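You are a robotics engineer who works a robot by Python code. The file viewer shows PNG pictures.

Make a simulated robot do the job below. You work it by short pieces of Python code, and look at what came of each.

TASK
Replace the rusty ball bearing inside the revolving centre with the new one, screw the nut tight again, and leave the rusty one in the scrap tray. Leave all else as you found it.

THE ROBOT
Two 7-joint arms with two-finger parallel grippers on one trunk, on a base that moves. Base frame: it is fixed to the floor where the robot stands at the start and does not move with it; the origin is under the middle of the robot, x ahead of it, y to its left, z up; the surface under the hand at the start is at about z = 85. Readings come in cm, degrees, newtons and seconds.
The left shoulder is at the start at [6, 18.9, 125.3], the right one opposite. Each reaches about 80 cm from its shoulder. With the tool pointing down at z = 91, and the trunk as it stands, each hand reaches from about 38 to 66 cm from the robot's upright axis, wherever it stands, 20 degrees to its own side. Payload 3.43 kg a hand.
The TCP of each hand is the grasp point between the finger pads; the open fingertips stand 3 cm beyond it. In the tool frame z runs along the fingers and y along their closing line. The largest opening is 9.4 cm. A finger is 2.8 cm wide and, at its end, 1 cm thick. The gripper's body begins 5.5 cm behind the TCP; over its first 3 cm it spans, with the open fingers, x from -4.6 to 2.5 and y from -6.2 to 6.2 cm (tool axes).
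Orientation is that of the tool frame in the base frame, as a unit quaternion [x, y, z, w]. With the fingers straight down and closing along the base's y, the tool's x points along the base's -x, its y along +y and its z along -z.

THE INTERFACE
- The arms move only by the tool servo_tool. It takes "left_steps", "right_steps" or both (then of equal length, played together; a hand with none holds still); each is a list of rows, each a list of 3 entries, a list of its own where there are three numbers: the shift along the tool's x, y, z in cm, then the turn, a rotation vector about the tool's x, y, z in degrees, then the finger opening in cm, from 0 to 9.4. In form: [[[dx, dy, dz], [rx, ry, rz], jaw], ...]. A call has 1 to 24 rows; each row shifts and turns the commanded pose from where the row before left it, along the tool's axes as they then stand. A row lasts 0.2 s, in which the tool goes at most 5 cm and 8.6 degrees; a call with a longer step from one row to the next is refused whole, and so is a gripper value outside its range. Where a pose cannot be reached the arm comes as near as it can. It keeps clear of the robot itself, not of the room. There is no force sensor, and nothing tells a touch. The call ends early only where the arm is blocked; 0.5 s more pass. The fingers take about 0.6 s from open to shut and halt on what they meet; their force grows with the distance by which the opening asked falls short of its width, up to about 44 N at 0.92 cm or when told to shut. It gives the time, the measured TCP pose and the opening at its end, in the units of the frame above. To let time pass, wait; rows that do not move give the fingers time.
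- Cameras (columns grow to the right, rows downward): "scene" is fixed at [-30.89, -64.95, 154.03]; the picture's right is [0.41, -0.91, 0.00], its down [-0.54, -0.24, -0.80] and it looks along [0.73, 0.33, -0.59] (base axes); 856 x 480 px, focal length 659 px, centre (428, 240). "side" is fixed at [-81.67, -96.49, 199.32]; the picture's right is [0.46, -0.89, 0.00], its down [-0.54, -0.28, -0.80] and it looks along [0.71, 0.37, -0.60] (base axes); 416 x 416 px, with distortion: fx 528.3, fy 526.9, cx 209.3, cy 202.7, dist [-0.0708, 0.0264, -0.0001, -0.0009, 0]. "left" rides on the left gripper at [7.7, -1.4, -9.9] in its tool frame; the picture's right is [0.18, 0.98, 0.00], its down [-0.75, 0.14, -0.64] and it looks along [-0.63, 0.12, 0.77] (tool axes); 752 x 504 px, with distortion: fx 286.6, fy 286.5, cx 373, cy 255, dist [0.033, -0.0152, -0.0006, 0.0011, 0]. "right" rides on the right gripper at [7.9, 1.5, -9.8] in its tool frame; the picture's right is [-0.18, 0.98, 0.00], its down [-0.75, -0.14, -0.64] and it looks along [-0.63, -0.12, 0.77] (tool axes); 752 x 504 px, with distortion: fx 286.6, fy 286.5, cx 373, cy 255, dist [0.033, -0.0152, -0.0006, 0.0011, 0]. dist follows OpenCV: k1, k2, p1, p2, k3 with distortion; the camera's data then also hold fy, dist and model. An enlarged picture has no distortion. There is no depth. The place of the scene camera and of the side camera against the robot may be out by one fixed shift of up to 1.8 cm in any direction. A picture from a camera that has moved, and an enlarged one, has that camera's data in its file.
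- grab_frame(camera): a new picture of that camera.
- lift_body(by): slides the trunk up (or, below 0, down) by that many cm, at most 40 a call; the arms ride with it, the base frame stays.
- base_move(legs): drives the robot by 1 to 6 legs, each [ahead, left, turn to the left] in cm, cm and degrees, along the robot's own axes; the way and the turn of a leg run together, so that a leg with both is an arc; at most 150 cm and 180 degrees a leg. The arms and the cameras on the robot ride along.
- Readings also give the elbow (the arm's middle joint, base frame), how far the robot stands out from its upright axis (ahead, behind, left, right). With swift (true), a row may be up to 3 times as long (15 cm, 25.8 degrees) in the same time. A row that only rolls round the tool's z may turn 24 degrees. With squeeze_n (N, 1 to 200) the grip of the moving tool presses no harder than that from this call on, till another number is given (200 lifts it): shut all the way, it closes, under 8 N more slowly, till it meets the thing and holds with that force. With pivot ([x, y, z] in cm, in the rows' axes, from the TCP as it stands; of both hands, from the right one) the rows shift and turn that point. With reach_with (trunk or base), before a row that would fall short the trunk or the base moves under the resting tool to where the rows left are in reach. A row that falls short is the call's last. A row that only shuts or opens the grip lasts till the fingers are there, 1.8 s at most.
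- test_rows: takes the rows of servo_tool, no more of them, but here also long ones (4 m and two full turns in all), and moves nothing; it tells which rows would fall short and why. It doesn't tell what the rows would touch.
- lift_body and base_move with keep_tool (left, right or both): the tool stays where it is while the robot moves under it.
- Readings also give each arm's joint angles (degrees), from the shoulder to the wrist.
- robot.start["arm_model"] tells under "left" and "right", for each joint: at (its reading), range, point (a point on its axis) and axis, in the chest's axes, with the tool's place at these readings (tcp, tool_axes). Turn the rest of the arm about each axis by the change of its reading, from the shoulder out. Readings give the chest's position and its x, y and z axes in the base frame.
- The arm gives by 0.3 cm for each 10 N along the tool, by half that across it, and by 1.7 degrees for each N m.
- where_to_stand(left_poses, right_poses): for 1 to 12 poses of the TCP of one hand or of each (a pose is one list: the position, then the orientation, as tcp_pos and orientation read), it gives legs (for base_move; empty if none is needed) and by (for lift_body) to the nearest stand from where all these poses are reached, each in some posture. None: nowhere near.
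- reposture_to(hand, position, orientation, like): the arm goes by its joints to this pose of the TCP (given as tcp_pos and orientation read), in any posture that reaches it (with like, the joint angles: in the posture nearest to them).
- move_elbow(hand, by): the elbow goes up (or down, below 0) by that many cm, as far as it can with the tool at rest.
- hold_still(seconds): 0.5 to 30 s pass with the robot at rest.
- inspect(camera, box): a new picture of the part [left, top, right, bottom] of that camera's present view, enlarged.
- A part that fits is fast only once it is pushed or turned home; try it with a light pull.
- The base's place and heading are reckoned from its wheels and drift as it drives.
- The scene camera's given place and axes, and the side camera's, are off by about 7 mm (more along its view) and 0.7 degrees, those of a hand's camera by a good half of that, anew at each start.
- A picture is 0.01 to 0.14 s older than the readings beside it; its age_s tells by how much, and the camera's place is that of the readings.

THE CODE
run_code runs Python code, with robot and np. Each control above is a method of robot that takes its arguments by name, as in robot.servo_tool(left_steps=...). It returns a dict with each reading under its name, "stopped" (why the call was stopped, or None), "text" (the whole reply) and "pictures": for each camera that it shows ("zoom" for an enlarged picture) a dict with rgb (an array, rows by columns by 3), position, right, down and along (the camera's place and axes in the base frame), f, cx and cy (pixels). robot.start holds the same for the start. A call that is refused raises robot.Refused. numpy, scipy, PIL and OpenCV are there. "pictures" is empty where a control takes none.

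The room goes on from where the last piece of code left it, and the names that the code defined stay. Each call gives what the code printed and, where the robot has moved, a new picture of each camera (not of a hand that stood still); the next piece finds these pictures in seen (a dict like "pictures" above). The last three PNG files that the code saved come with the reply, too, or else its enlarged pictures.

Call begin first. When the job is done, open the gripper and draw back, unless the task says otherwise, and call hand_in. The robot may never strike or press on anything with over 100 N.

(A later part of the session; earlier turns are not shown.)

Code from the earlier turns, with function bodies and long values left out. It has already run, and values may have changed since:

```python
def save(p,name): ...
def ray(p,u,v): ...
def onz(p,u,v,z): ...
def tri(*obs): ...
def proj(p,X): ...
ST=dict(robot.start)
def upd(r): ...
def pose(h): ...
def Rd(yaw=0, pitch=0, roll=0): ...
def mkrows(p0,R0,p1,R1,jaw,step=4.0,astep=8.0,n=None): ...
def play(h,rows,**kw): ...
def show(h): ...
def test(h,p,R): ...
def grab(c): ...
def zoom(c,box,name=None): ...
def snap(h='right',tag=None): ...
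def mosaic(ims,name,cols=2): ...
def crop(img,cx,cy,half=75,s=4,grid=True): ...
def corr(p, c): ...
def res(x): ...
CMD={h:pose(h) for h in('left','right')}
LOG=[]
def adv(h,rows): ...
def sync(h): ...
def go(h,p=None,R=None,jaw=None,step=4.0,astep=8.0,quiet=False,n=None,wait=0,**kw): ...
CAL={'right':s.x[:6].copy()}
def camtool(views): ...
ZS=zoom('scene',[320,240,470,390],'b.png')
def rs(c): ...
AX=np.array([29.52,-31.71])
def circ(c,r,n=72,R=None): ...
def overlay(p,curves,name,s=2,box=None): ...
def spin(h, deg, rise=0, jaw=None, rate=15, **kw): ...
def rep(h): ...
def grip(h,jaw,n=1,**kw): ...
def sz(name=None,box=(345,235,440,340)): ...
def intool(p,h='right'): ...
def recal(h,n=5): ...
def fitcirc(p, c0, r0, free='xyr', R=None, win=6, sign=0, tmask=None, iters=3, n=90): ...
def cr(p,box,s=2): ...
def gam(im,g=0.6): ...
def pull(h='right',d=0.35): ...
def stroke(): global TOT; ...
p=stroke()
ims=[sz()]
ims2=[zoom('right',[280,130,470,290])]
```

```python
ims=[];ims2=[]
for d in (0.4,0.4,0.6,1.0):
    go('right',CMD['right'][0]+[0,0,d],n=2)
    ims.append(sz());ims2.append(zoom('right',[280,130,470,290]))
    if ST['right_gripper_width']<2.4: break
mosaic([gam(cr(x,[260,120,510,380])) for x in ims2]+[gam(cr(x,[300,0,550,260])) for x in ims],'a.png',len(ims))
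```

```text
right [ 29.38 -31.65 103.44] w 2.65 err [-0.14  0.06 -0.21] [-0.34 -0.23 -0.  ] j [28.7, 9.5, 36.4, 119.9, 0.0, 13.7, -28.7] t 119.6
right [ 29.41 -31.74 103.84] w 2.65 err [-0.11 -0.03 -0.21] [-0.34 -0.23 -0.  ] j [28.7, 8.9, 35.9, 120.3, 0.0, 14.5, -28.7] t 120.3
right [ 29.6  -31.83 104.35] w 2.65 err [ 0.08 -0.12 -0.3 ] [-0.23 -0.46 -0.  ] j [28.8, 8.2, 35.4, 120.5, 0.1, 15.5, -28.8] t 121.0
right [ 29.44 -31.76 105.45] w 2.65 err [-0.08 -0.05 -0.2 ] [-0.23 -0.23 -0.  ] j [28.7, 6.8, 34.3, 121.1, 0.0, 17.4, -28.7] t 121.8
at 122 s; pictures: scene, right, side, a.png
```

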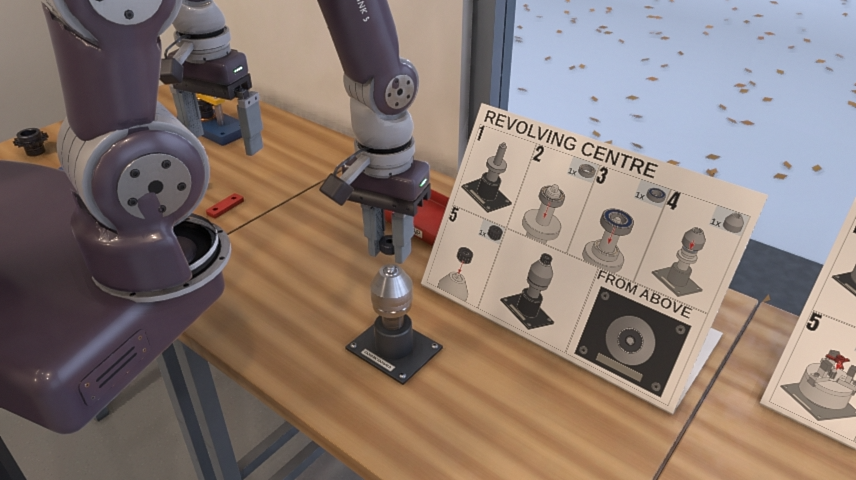

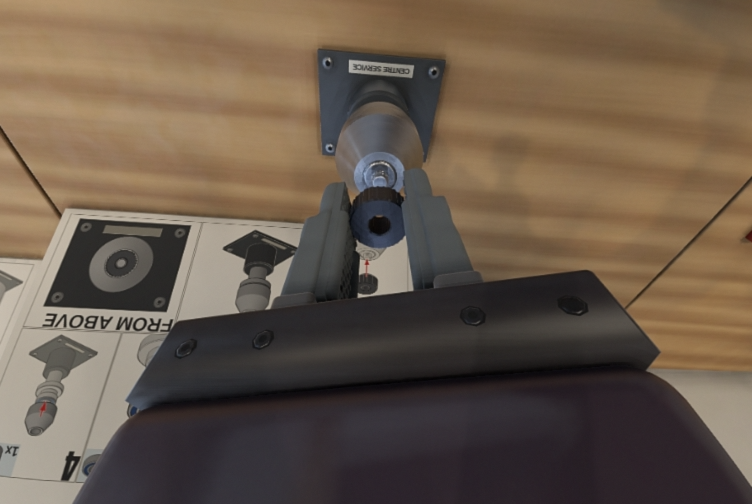

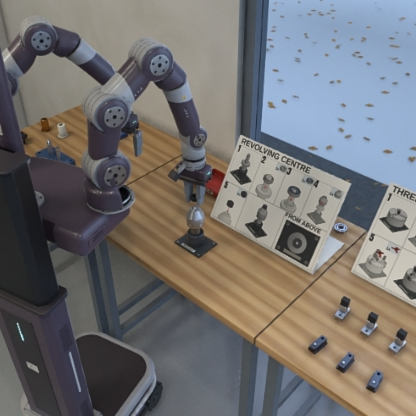

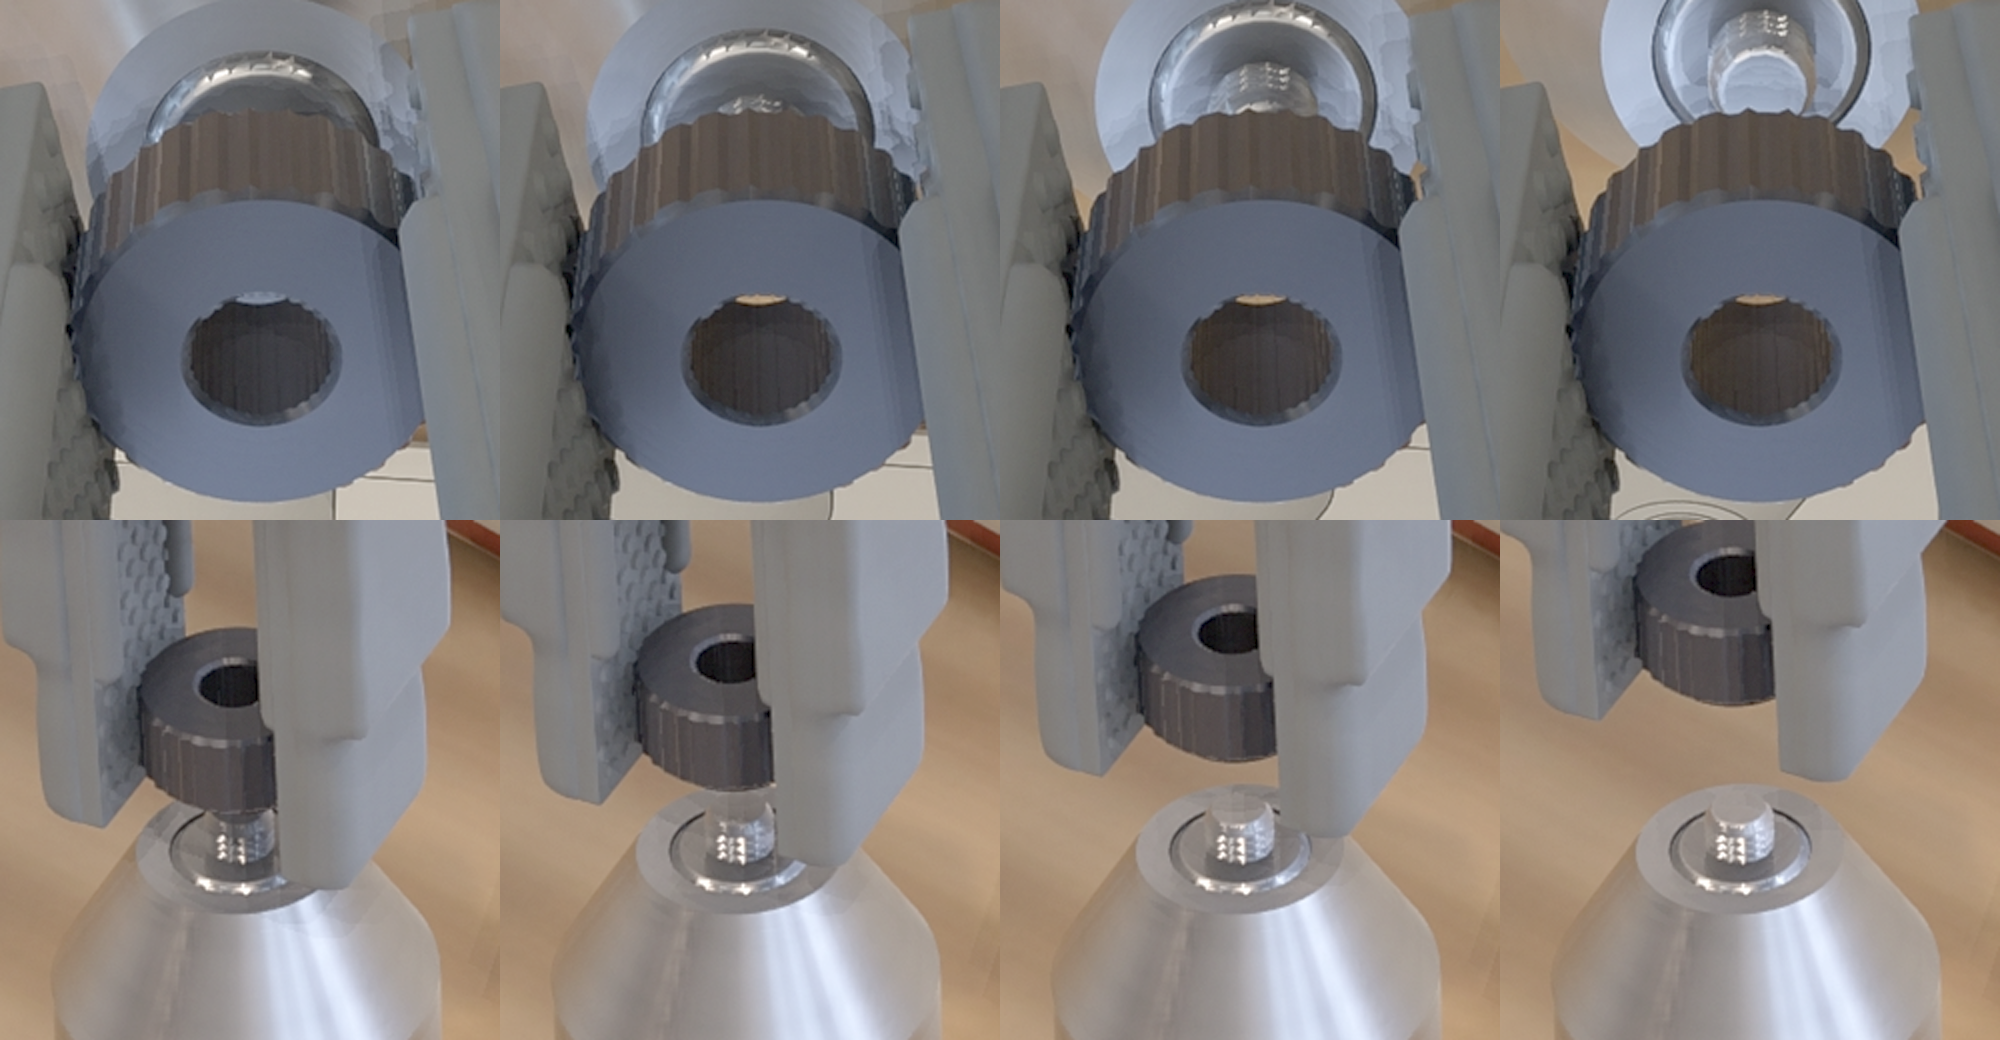

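```python
SS=sz(); 
recal('right',4)
go('right',[*AX,107],Rd(0),step=2)
test('right',[25,-47,88.1],Rd(0))
go('right',[25,-47,107],Rd(0),step=3)
go('right',[25,-47,89.2],Rd(0),step=3)
q=corr(zoom('scene',[430,310,560,440],'a.png'),CAL['scene'])
ZS2=corr(ZS,CAL['scene'])
print(onz(ZS2,455,456,85.5),onz(ZS2,455,464,85.0))
```

```text
recal [-0.06 -0.03 -0.23] [-0.29 -0.29 -0.  ]
right [ 29.68 -31.69 107.09] w 2.65 err [0.16 0.02 0.09] [0.23 0.46 0.  ] j [28.5, 5.1, 32.2, 121.5, -0.2, 21.6, -28.3] t 122.6
every row is in reach
right [ 24.98 -47.2  107.07] w 2.65 err [-0.02 -0.2   0.07] [0.34 0.11 0.  ] j [56.0, 15.6, 27.9, 107.4, 0.1, 29.2, -56.2] t 124.2
right [ 24.98 -46.95  89.27] w 2.65 err [-0.02  0.05  0.07] [0.11 0.11 0.11] j [55.9, 42.2, 38.2, 92.3, 0.1, 7.4, -56.0] t 125.8
[ 23.83 -35.89  85.5 ] [ 23.83 -35.88  85.  ]
at 126 s; pictures: scene, right, side, a.png
```

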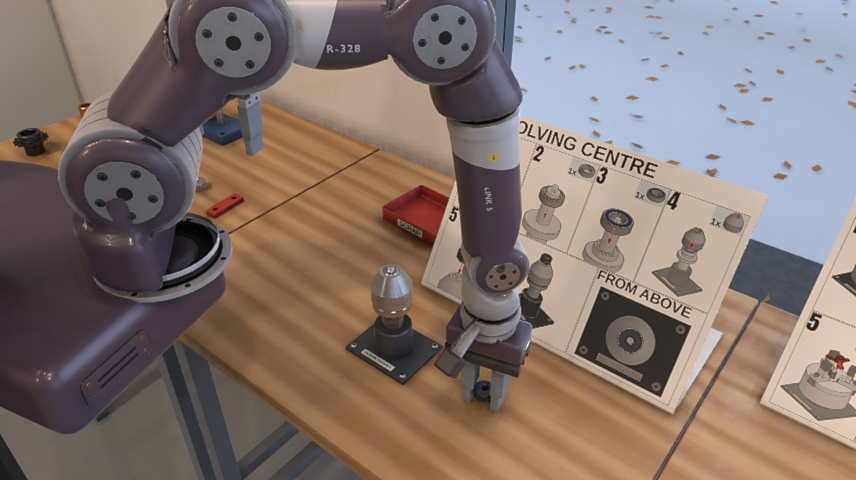

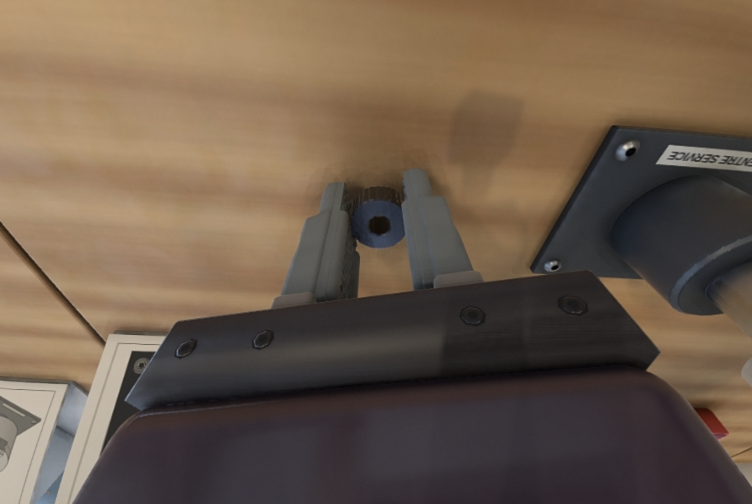

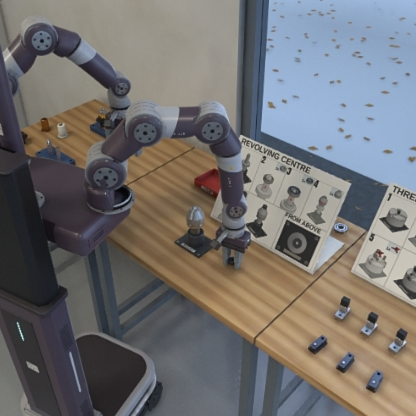

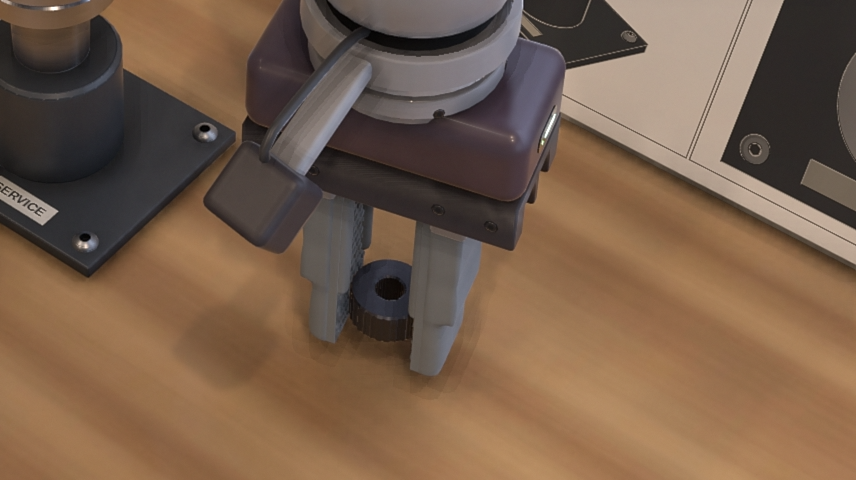

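```python
recal('right',3)
for z in (88.6,88.3,88.1,87.9,87.7):
    go('right',[25,-47,z],Rd(0))
    if ST['right_tcp_pos'][2]-z>0.22: break
q=corr(zoom('scene',[430,340,540,440],'a.png'),CAL['scene'])
```

```text
recal [ 0.04 -0.04  0.08] [0.23 0.23 0.04]
right [ 24.95 -47.    88.4 ] w 2.65 err [-0.05  0.   -0.2 ] [-0.11  0.    0.11] j [56.0, 43.4, 38.6, 91.6, -0.6, 6.3, -55.4] t 126.5
right [ 25.   -46.97  88.23] w 2.65 err [ 0.    0.03 -0.07] [-0.11  0.    0.11] j [55.9, 43.8, 38.6, 91.2, -0.7, 6.1, -55.2] t 126.9
right [ 25.12 -46.93  88.11] w 2.65 err [0.12 0.07 0.01] [-0.11  0.    0.11] j [55.8, 44.2, 38.6, 90.9, -0.7, 6.0, -55.2] t 127.4
right [ 24.99 -46.97  87.94] w 2.65 err [-0.01  0.03  0.04] [0.   0.   0.11] j [55.9, 44.3, 38.6, 90.8, -0.6, 6.0, -55.3] t 128.0
right [ 24.99 -46.97  87.94] w 2.65 err [-0.01  0.03  0.24] [0.11 0.   0.  ] j [56.0, 44.5, 38.5, 90.6, 0.1, 6.2, -56.2] t 128.5
at 128 s; pictures: scene, right, side, a.png
```

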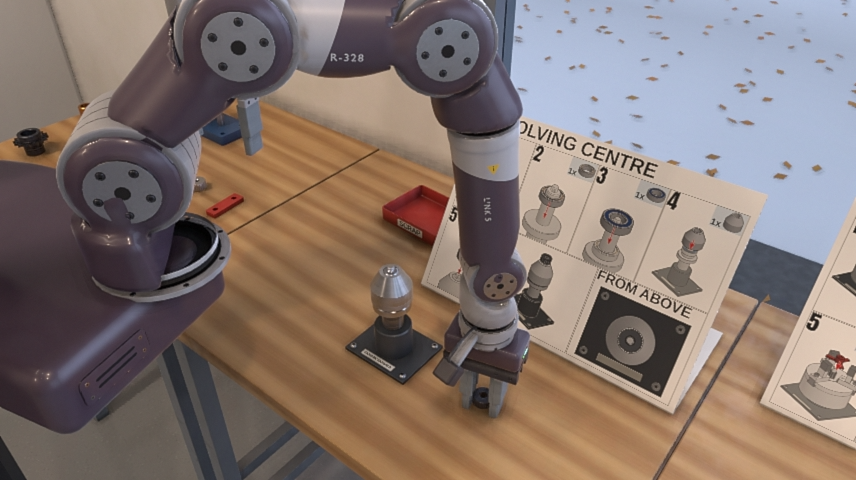

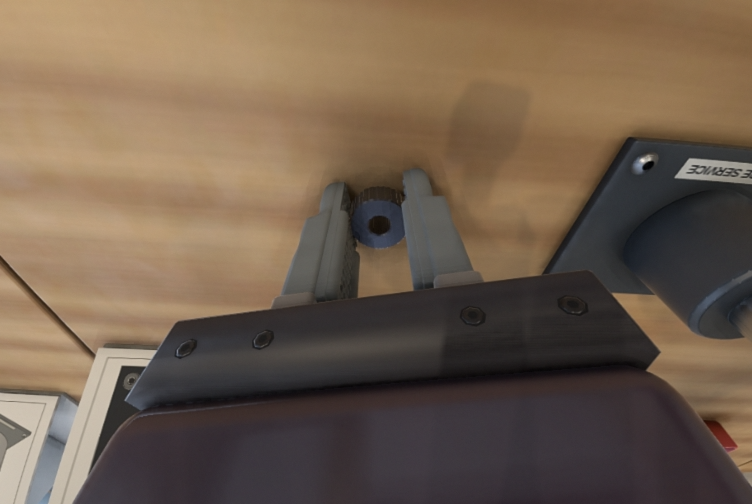

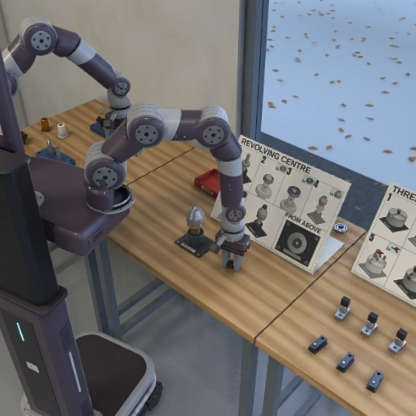

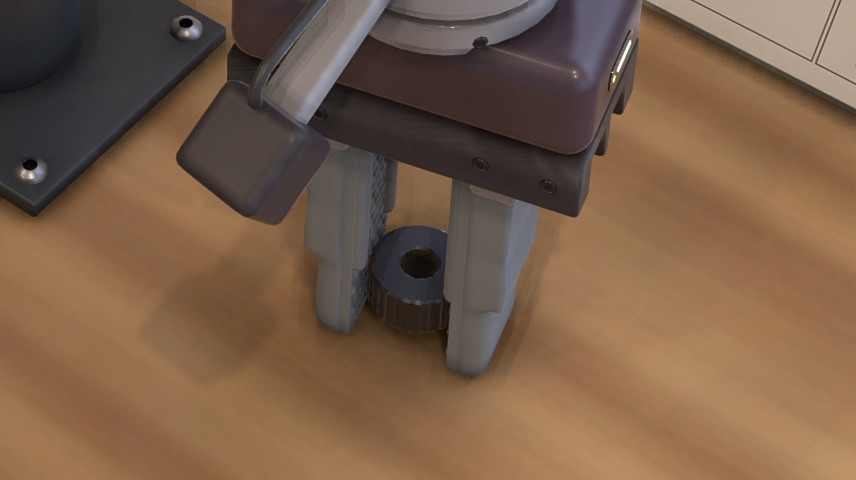

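```python
go('right',[25,-47,88.0],Rd(0))
grip('right',3.1,n=2)
grip('right',4.6)
zoom('right',[280,130,470,290],'a.png')
go('right',[25,-47,93],Rd(0),step=2.5)
go('right',[25,-47,107],Rd(0))
go('right',[*AX,107],Rd(0),jaw=7.6)
SS=sz('b.png'); ZH=zoom('right',[300,70,450,220],'c.png')
```

```text
right [ 24.99 -46.97  87.94] w 2.65 err [-0.01  0.03 -0.06] [0.11 0.   0.  ] j [55.9, 44.4, 38.6, 90.8, -0.2, 6.2, -55.7] t 128.9
STOPPED stopped in row 2 (right hand): the arm was blocked; the commanded pose is now the measured one
right [ 25.03 -46.94  87.95] w 3.12 err [ 0.03  0.06 -0.05] [0.23 0.11 0.11] j [55.9, 44.3, 38.6, 90.8, 0.0, 6.3, -56.0] t 130.0
right [ 24.99 -46.98  87.95] w 4.62 err [-0.01  0.02 -0.05] [0.23 0.11 0.11] j [56.0, 44.4, 38.5, 90.7, -0.1, 6.4, -56.0] t 130.3
right [ 25.   -46.95  92.98] w 4.62 err [ 0.    0.05 -0.02] [0.23 0.11 0.11] j [56.0, 35.4, 37.2, 96.9, -0.1, 10.5, -56.1] t 131.2
right [ 24.83 -46.93 107.06] w 4.62 err [-0.17  0.07  0.06] [0.23 0.23 0.23] j [56.1, 15.0, 28.7, 107.4, 0.0, 29.0, -56.2] t 132.5
right [ 29.46 -31.59 106.94] w 7.62 err [-0.06  0.12 -0.06] [-0.23  0.11  0.11] j [28.2, 4.0, 33.2, 121.5, -0.7, 21.2, -27.7] t 133.9
at 134 s; pictures: scene, right, side, a.png, b.png, c.png
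```

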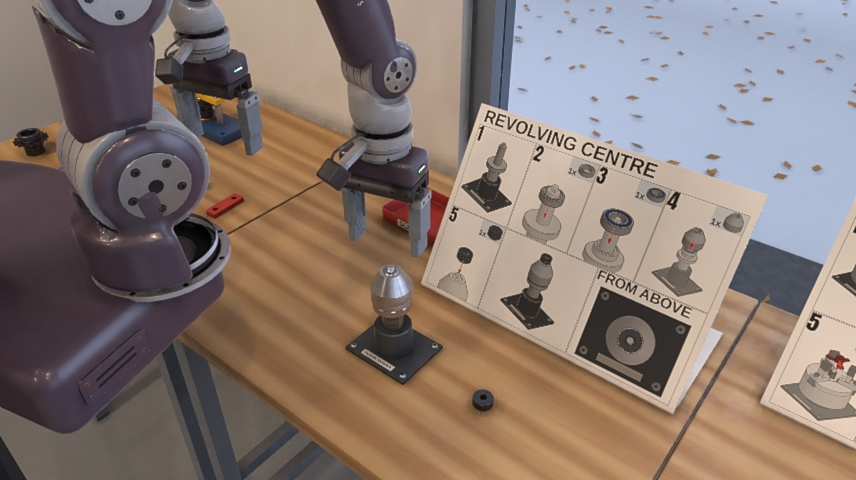

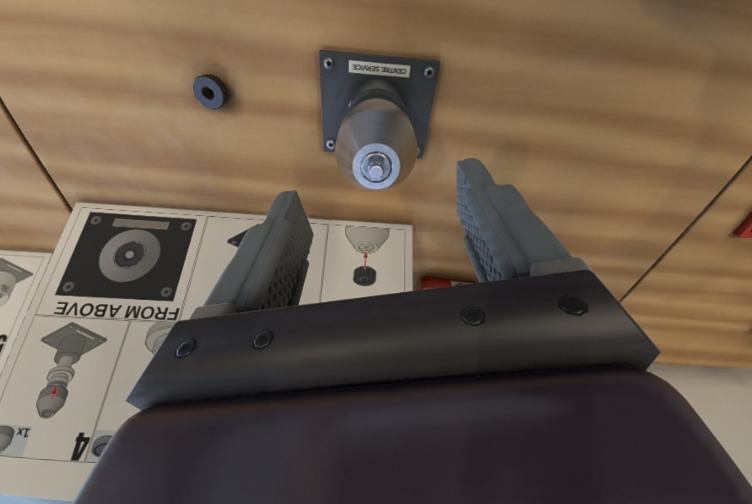

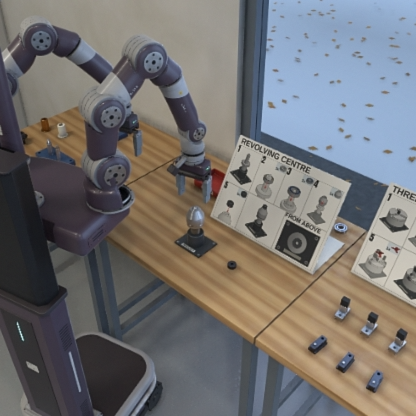

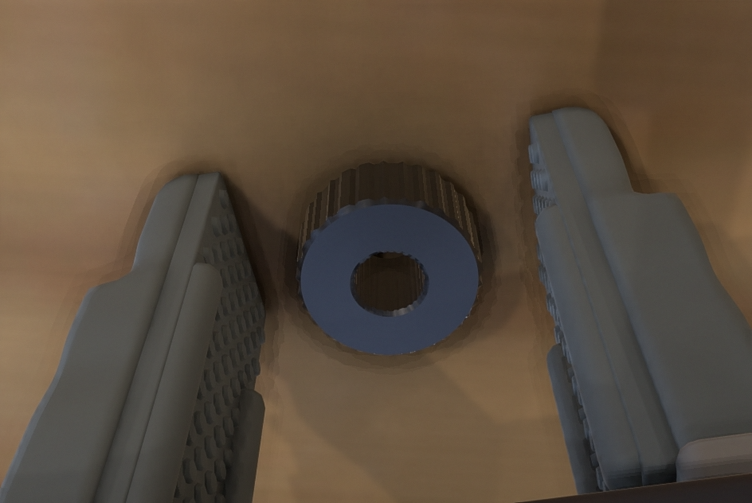

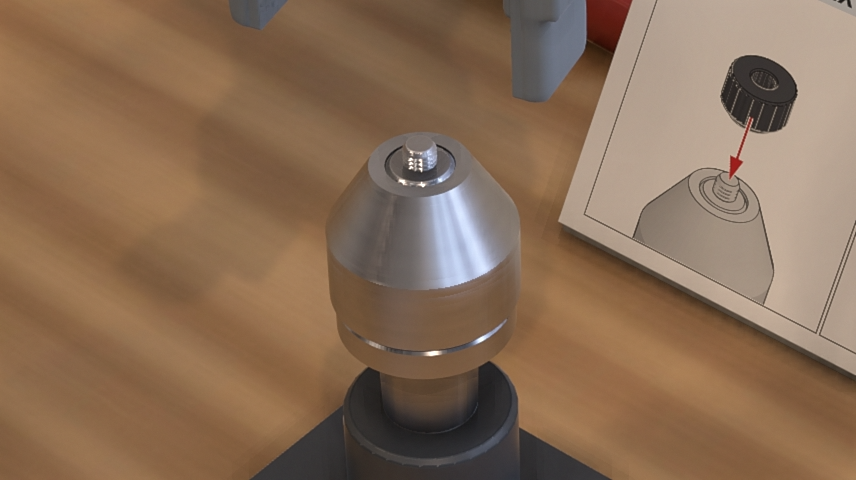

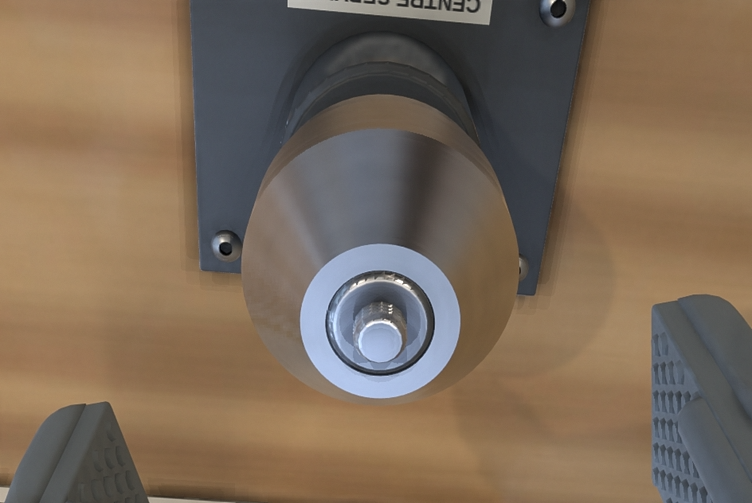

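```python
front=lambda t:(t>150)&(t<260)
for z,r,m in[(99.35,1.45,None),(96.85,2.85,front),(94.6,2.85,front)]:
    v,e=fitcirc(SS,[*AX,z],r,free='zr' if m is None else 'z',tmask=m,win=4); print(v,e)
im=overlay(SS,[circ([*AX,z],r,50) for z,r in[(100.15,0.4),(99.35,1.45),(96.85,2.85),(94.6,2.85),(93.3,2.65)]],'a.png',3,[300,100,560,400])
q=corr(ZH,CAL['right']); v,e=fitcirc(q,[*AX,99.35],1.45); print(v,e)
recal('right',3)
go('right',[*AX,101],Rd(0),step=3)
go('right',[*AX,97.8],Rd(0),step=1.5)
ZH=zoom('right',[260,110,500,310],'b.png'); sz('c.png')
T=intool(ZH); v,e=fitcirc(T,[0,0,97.8-99.35],1.45,win=12); print(v,e)
```

```text
[ 29.52 -31.71  99.31   1.5 ] 0.2559754332235996
[ 29.52 -31.71  97.02   2.85] 0.24624525665110072
[ 29.52 -31.71  94.7    2.85] 0.5068208184515639
[ 29.66 -31.64  99.35   1.51] 0.11117247327152385
recal [-0.08  0.08 -0.01] [0.08 0.15 0.15]
right [ 29.65 -31.64 100.84] w 7.62 err [ 0.13  0.07 -0.16] [-0.11  0.    0.11] j [28.2, 13.3, 39.5, 116.8, -0.5, 10.4, -27.8] t 134.7
right [ 29.67 -31.71  97.82] w 7.62 err [0.15 0.   0.02] [-0.11  0.    0.11] j [28.4, 18.6, 42.4, 113.5, -1.0, 5.5, -27.5] t 135.6
[ 0.03  0.01 -1.55  1.5 ] 0.14372448864880422
at 136 s; pictures: scene, right, side, a.png, b.png, c.png
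```

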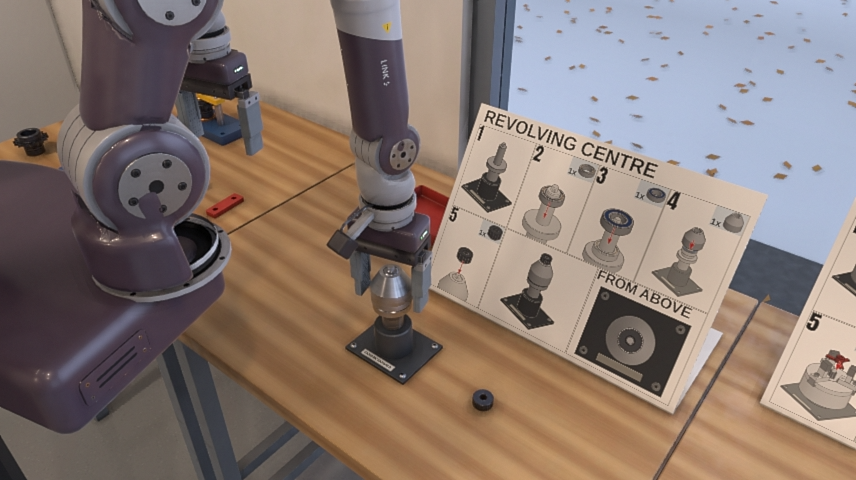

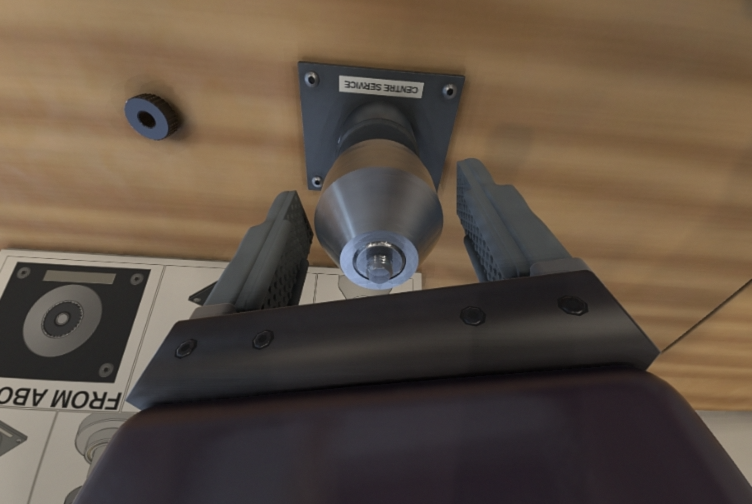

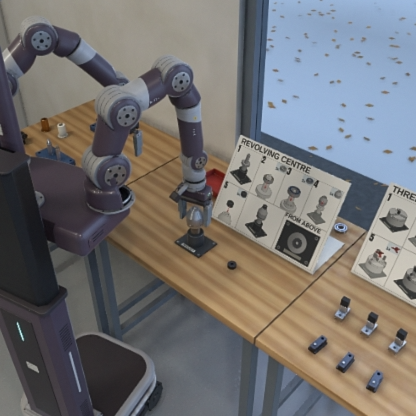

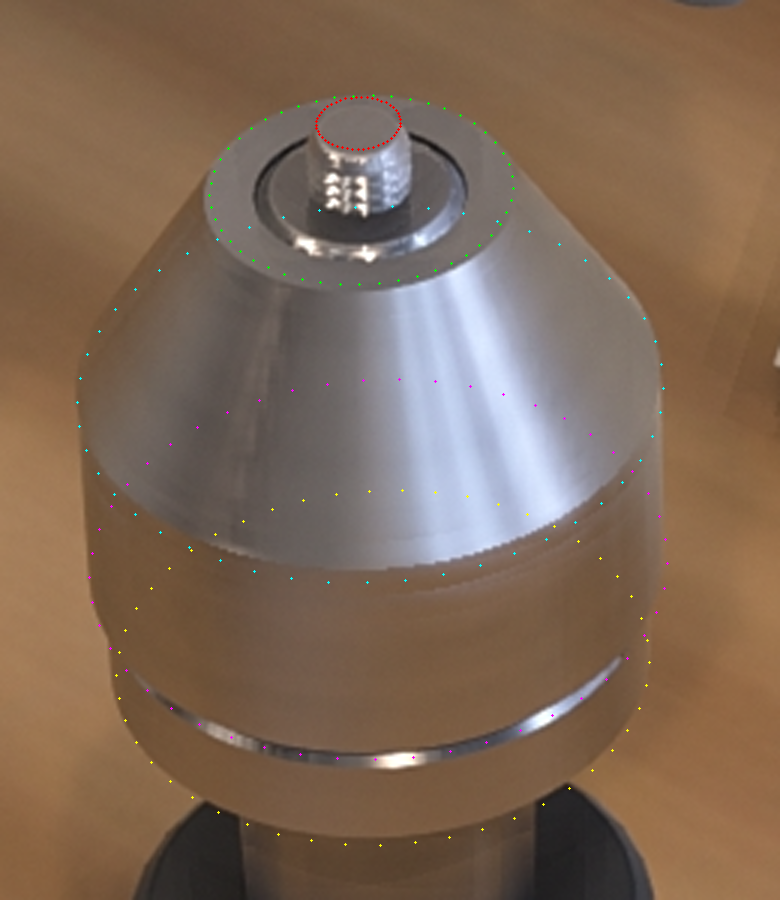

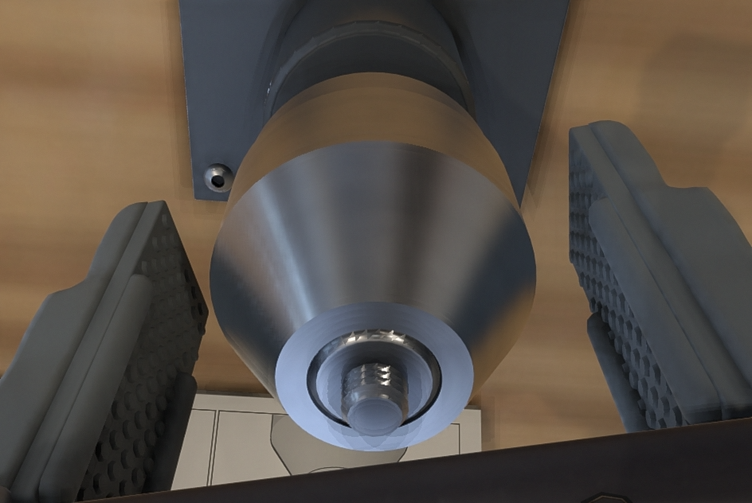

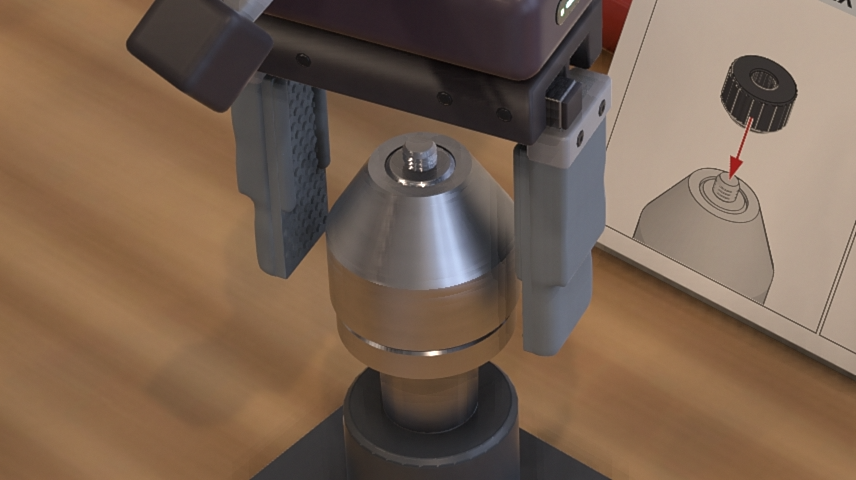

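```python
grip('right',0,squeeze_n=30)
HB=[260,110,500,310]
ims=[sz(box=(335,205,450,345))];ims2=[zoom('right',HB)]
for d in (0.8,2.0,2.0):
    go('right',CMD['right'][0]+[0,0,d],step=0.4)
    ims.append(sz(box=(335,205,450,345)));ims2.append(zoom('right',HB))
    if ST['right_gripper_width']<5 or abs(LOG[-1][1][2])>0.4: break
mosaic([gam(cr(x,[150,20,600,500],1)) for x in ims2]+[gam(cr(x,[200,0,650,480],1)) for x in ims],'a.png',len(ims))
```

```text
right [ 29.48 -31.76  97.74] w 5.5 err [-0.04 -0.05 -0.06] [-0.11 -0.23  0.11] j [28.5, 18.8, 42.0, 114.2, 0.3, 4.7, -28.9] t 136.5
right [ 29.59 -31.69  98.54] w 5.48 err [ 0.07  0.02 -0.06] [-0.   -0.23  0.11] j [28.5, 17.6, 41.3, 114.9, 0.7, 6.0, -29.4] t 137.5
right [ 29.67 -31.49 100.51] w 5.48 err [ 0.15  0.22 -0.09] [-0.   -0.23  0.11] j [28.3, 14.3, 39.6, 117.0, 0.4, 8.8, -28.8] t 139.0
right [ 29.57 -31.74 102.57] w 5.48 err [ 0.05 -0.03 -0.03] [-0.   -0.23  0.11] j [28.4, 11.0, 37.4, 118.8, 0.2, 12.5, -28.8] t 140.4
at 140 s; pictures: scene, right, side, a.png
```

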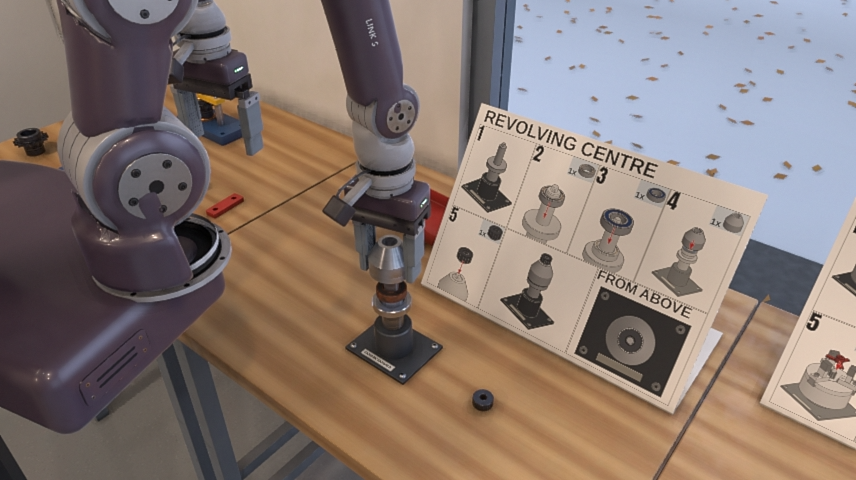

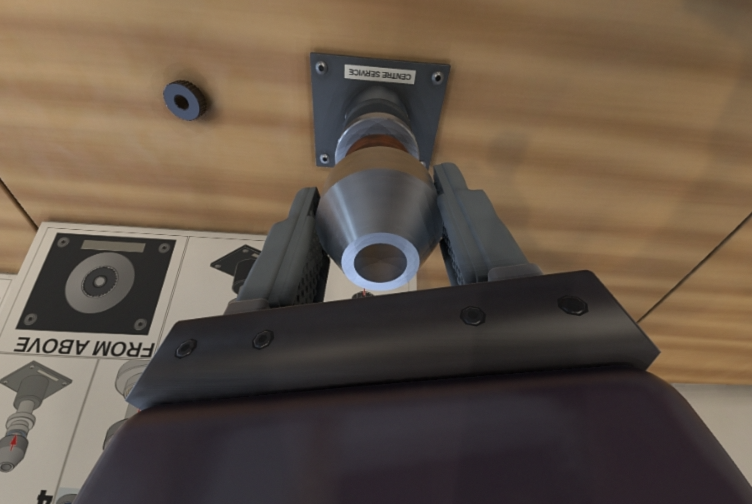

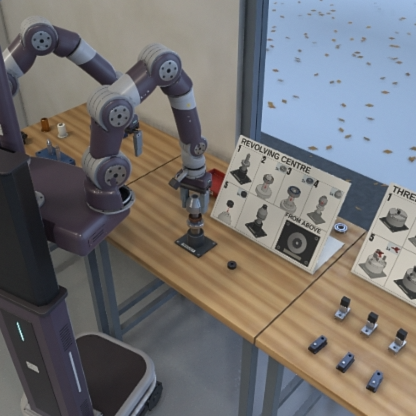

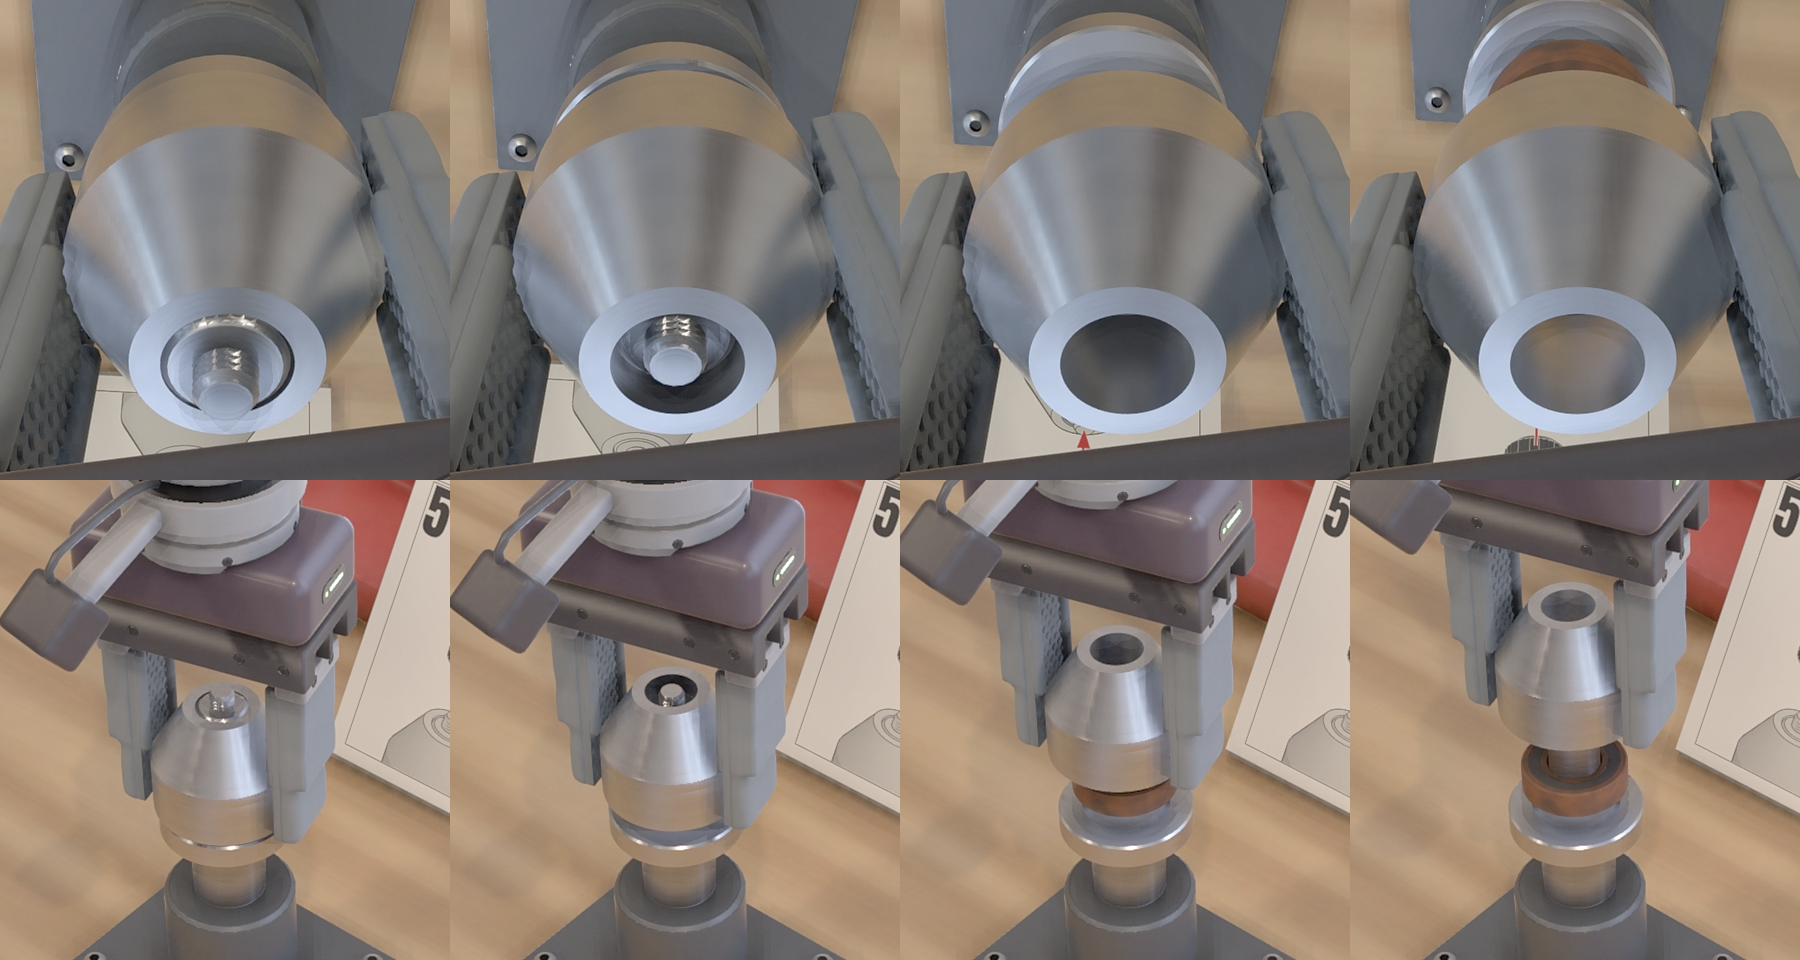

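```python
CONE_REF=intool(ims2[-1]); v,e=fitcirc(CONE_REF,[0,0,-1.55],1.5,win=12); print(v,e); CONE_V=v
go('right',[*AX,106.5],Rd(0),step=0.8)
test('right',[21,-57,87.9],Rd(0))
go('right',[21,-57,106.5],Rd(0),step=3)
go('right',[21,-57,89.2],Rd(0),step=3)
recal('right',3)
for z in (88.6,88.3,88.1,87.9):
    go('right',[21,-57,z],Rd(0))
    if ST['right_tcp_pos'][2]-z>0.2: break
zoom('scene',[480,370,600,480],'a.png'); SS=sz('b.png')
```

```text
[-0.06  0.04 -1.55  1.5 ] 0.15936785748850407
right [ 29.64 -31.55 106.49] w 5.48 err [ 0.12  0.16 -0.01] [ 0.   -0.23  0.11] j [28.5, 5.1, 33.3, 121.6, 0.2, 19.7, -28.8] t 141.7
every row is in reach
right [ 20.86 -56.92 106.68] w 5.48 err [-0.14  0.08  0.18] [ 0.   -0.23  0.11] j [68.7, 26.7, 23.8, 92.8, 0.4, 36.6, -69.1] t 144.0
right [ 20.98 -56.92  89.2 ] w 5.48 err [-0.02  0.08  0.  ] [ 0.   -0.23  0.11] j [68.6, 50.5, 30.7, 79.9, 0.6, 18.7, -69.3] t 145.7
recal [-0.01  0.11  0.06] [ 0.   -0.23  0.11]
right [ 21.04 -57.05  88.71] w 5.48 err [ 0.04 -0.05  0.11] [ 0.   -0.23  0.11] j [68.7, 51.8, 30.5, 78.7, 0.7, 18.7, -69.4] t 146.3
right [ 21.05 -57.15  88.23] w 5.48 err [ 0.05 -0.15 -0.07] [ 0.   -0.23  0.11] j [68.7, 52.5, 30.5, 78.2, 0.7, 18.6, -69.4] t 146.8
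right [ 21.02 -57.16  88.13] w 5.48 err [ 0.02 -0.16  0.03] [ 0.   -0.23  0.11] j [68.8, 52.8, 30.5, 77.9, 0.7, 18.6, -69.5] t 147.2
right [ 20.99 -57.07  88.  ] w 5.48 err [-0.01 -0.07  0.1 ] [ 0.   -0.23  0.11] j [68.7, 52.9, 30.5, 77.9, 0.6, 18.4, -69.4] t 147.6
at 148 s; pictures: scene, right, side, a.png, b.png
```

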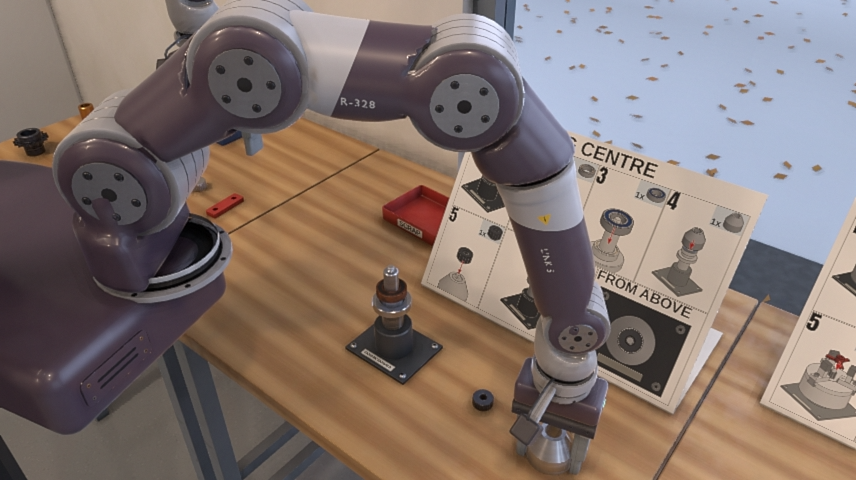

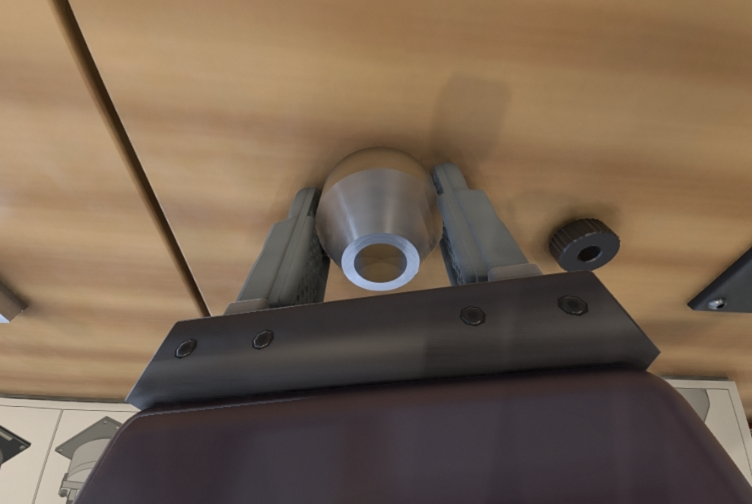

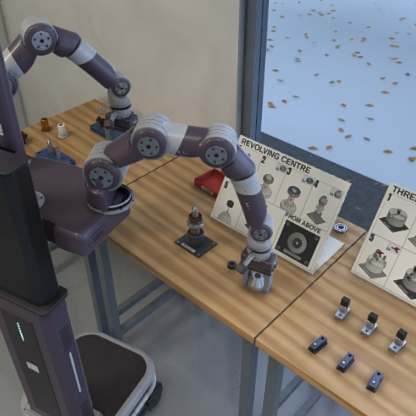

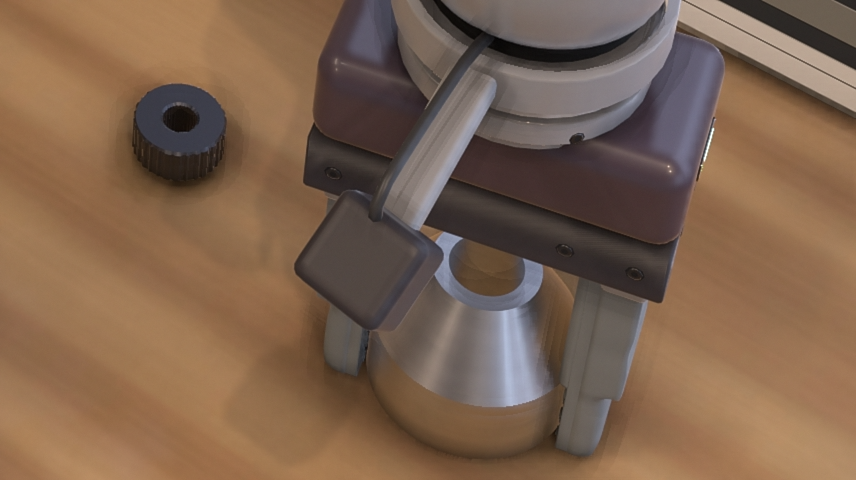

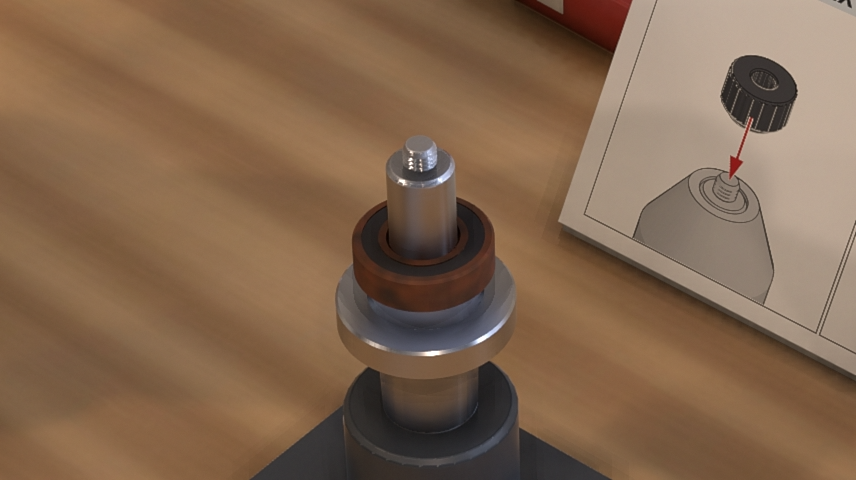

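```python
grip('right',7.4)
sync('right')
go('right',[21,-57,95],Rd(0),step=2)
go('right',[21,-57,107],Rd(0))
go('right',[*AX,107],Rd(0),jaw=6.4)
recal('right',3)
SS=sz('b.png'); ZH=zoom('right',[300,70,450,220],'c.png')
v,e=fitcirc(SS,[*AX,96.9],2.05,free='zr',win=6,tmask=lambda t:(t>90)&(t<320)); print(v,e)
v2,e=fitcirc(SS,[*AX,95.6],2.1,free='z',win=6,tmask=front); print(v2,e)
v3,e=fitcirc(SS,[*AX,94.6],1.85,free='z',win=6,tmask=front); print(v3,e)
im=overlay(SS,[circ(v[:3],v[3],50),circ(v2[:3],v2[3],50),circ(v3[:3],v3[3],50),circ([*AX,99.4],0.98,40),circ([*AX,94.6],2.6,40)],'a.png',3,[300,100,560,400])
```

```text
right [ 21.06 -57.11  88.04] w 7.34 err [ 0.06 -0.11  0.14] [0.   0.23 0.11] j [68.4, 53.2, 30.3, 77.6, -0.9, 18.7, -67.7] t 148.2
right [ 20.81 -57.    94.92] w 7.42 err [-0.19  0.   -0.08] [-0.11 -0.23 -0.34] j [68.8, 41.6, 29.7, 85.4, 0.4, 23.1, -68.8] t 149.5
right [ 20.76 -56.95 106.75] w 7.42 err [-0.24  0.05 -0.25] [ 0.   -0.23 -0.34] j [68.9, 26.1, 24.4, 92.3, 0.3, 37.0, -68.7] t 150.8
right [ 29.58 -31.72 106.76] w 6.41 err [ 0.06 -0.01 -0.24] [-0.11  0.   -0.34] j [28.4, 4.1, 34.4, 120.7, -0.4, 20.7, -27.6] t 152.8
recal [-0.12  0.01 -0.19] [-0.08 -0.15 -0.34]
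[ 29.52 -31.71  96.79   1.98] 1.1358421102809189
[ 29.52 -31.71  95.52   2.1 ] 0.17944682223468045
[ 29.52 -31.71  94.76   1.85] 1.5037709019546424
at 153 s; pictures: scene, right, side, b.png, c.png, a.png
```

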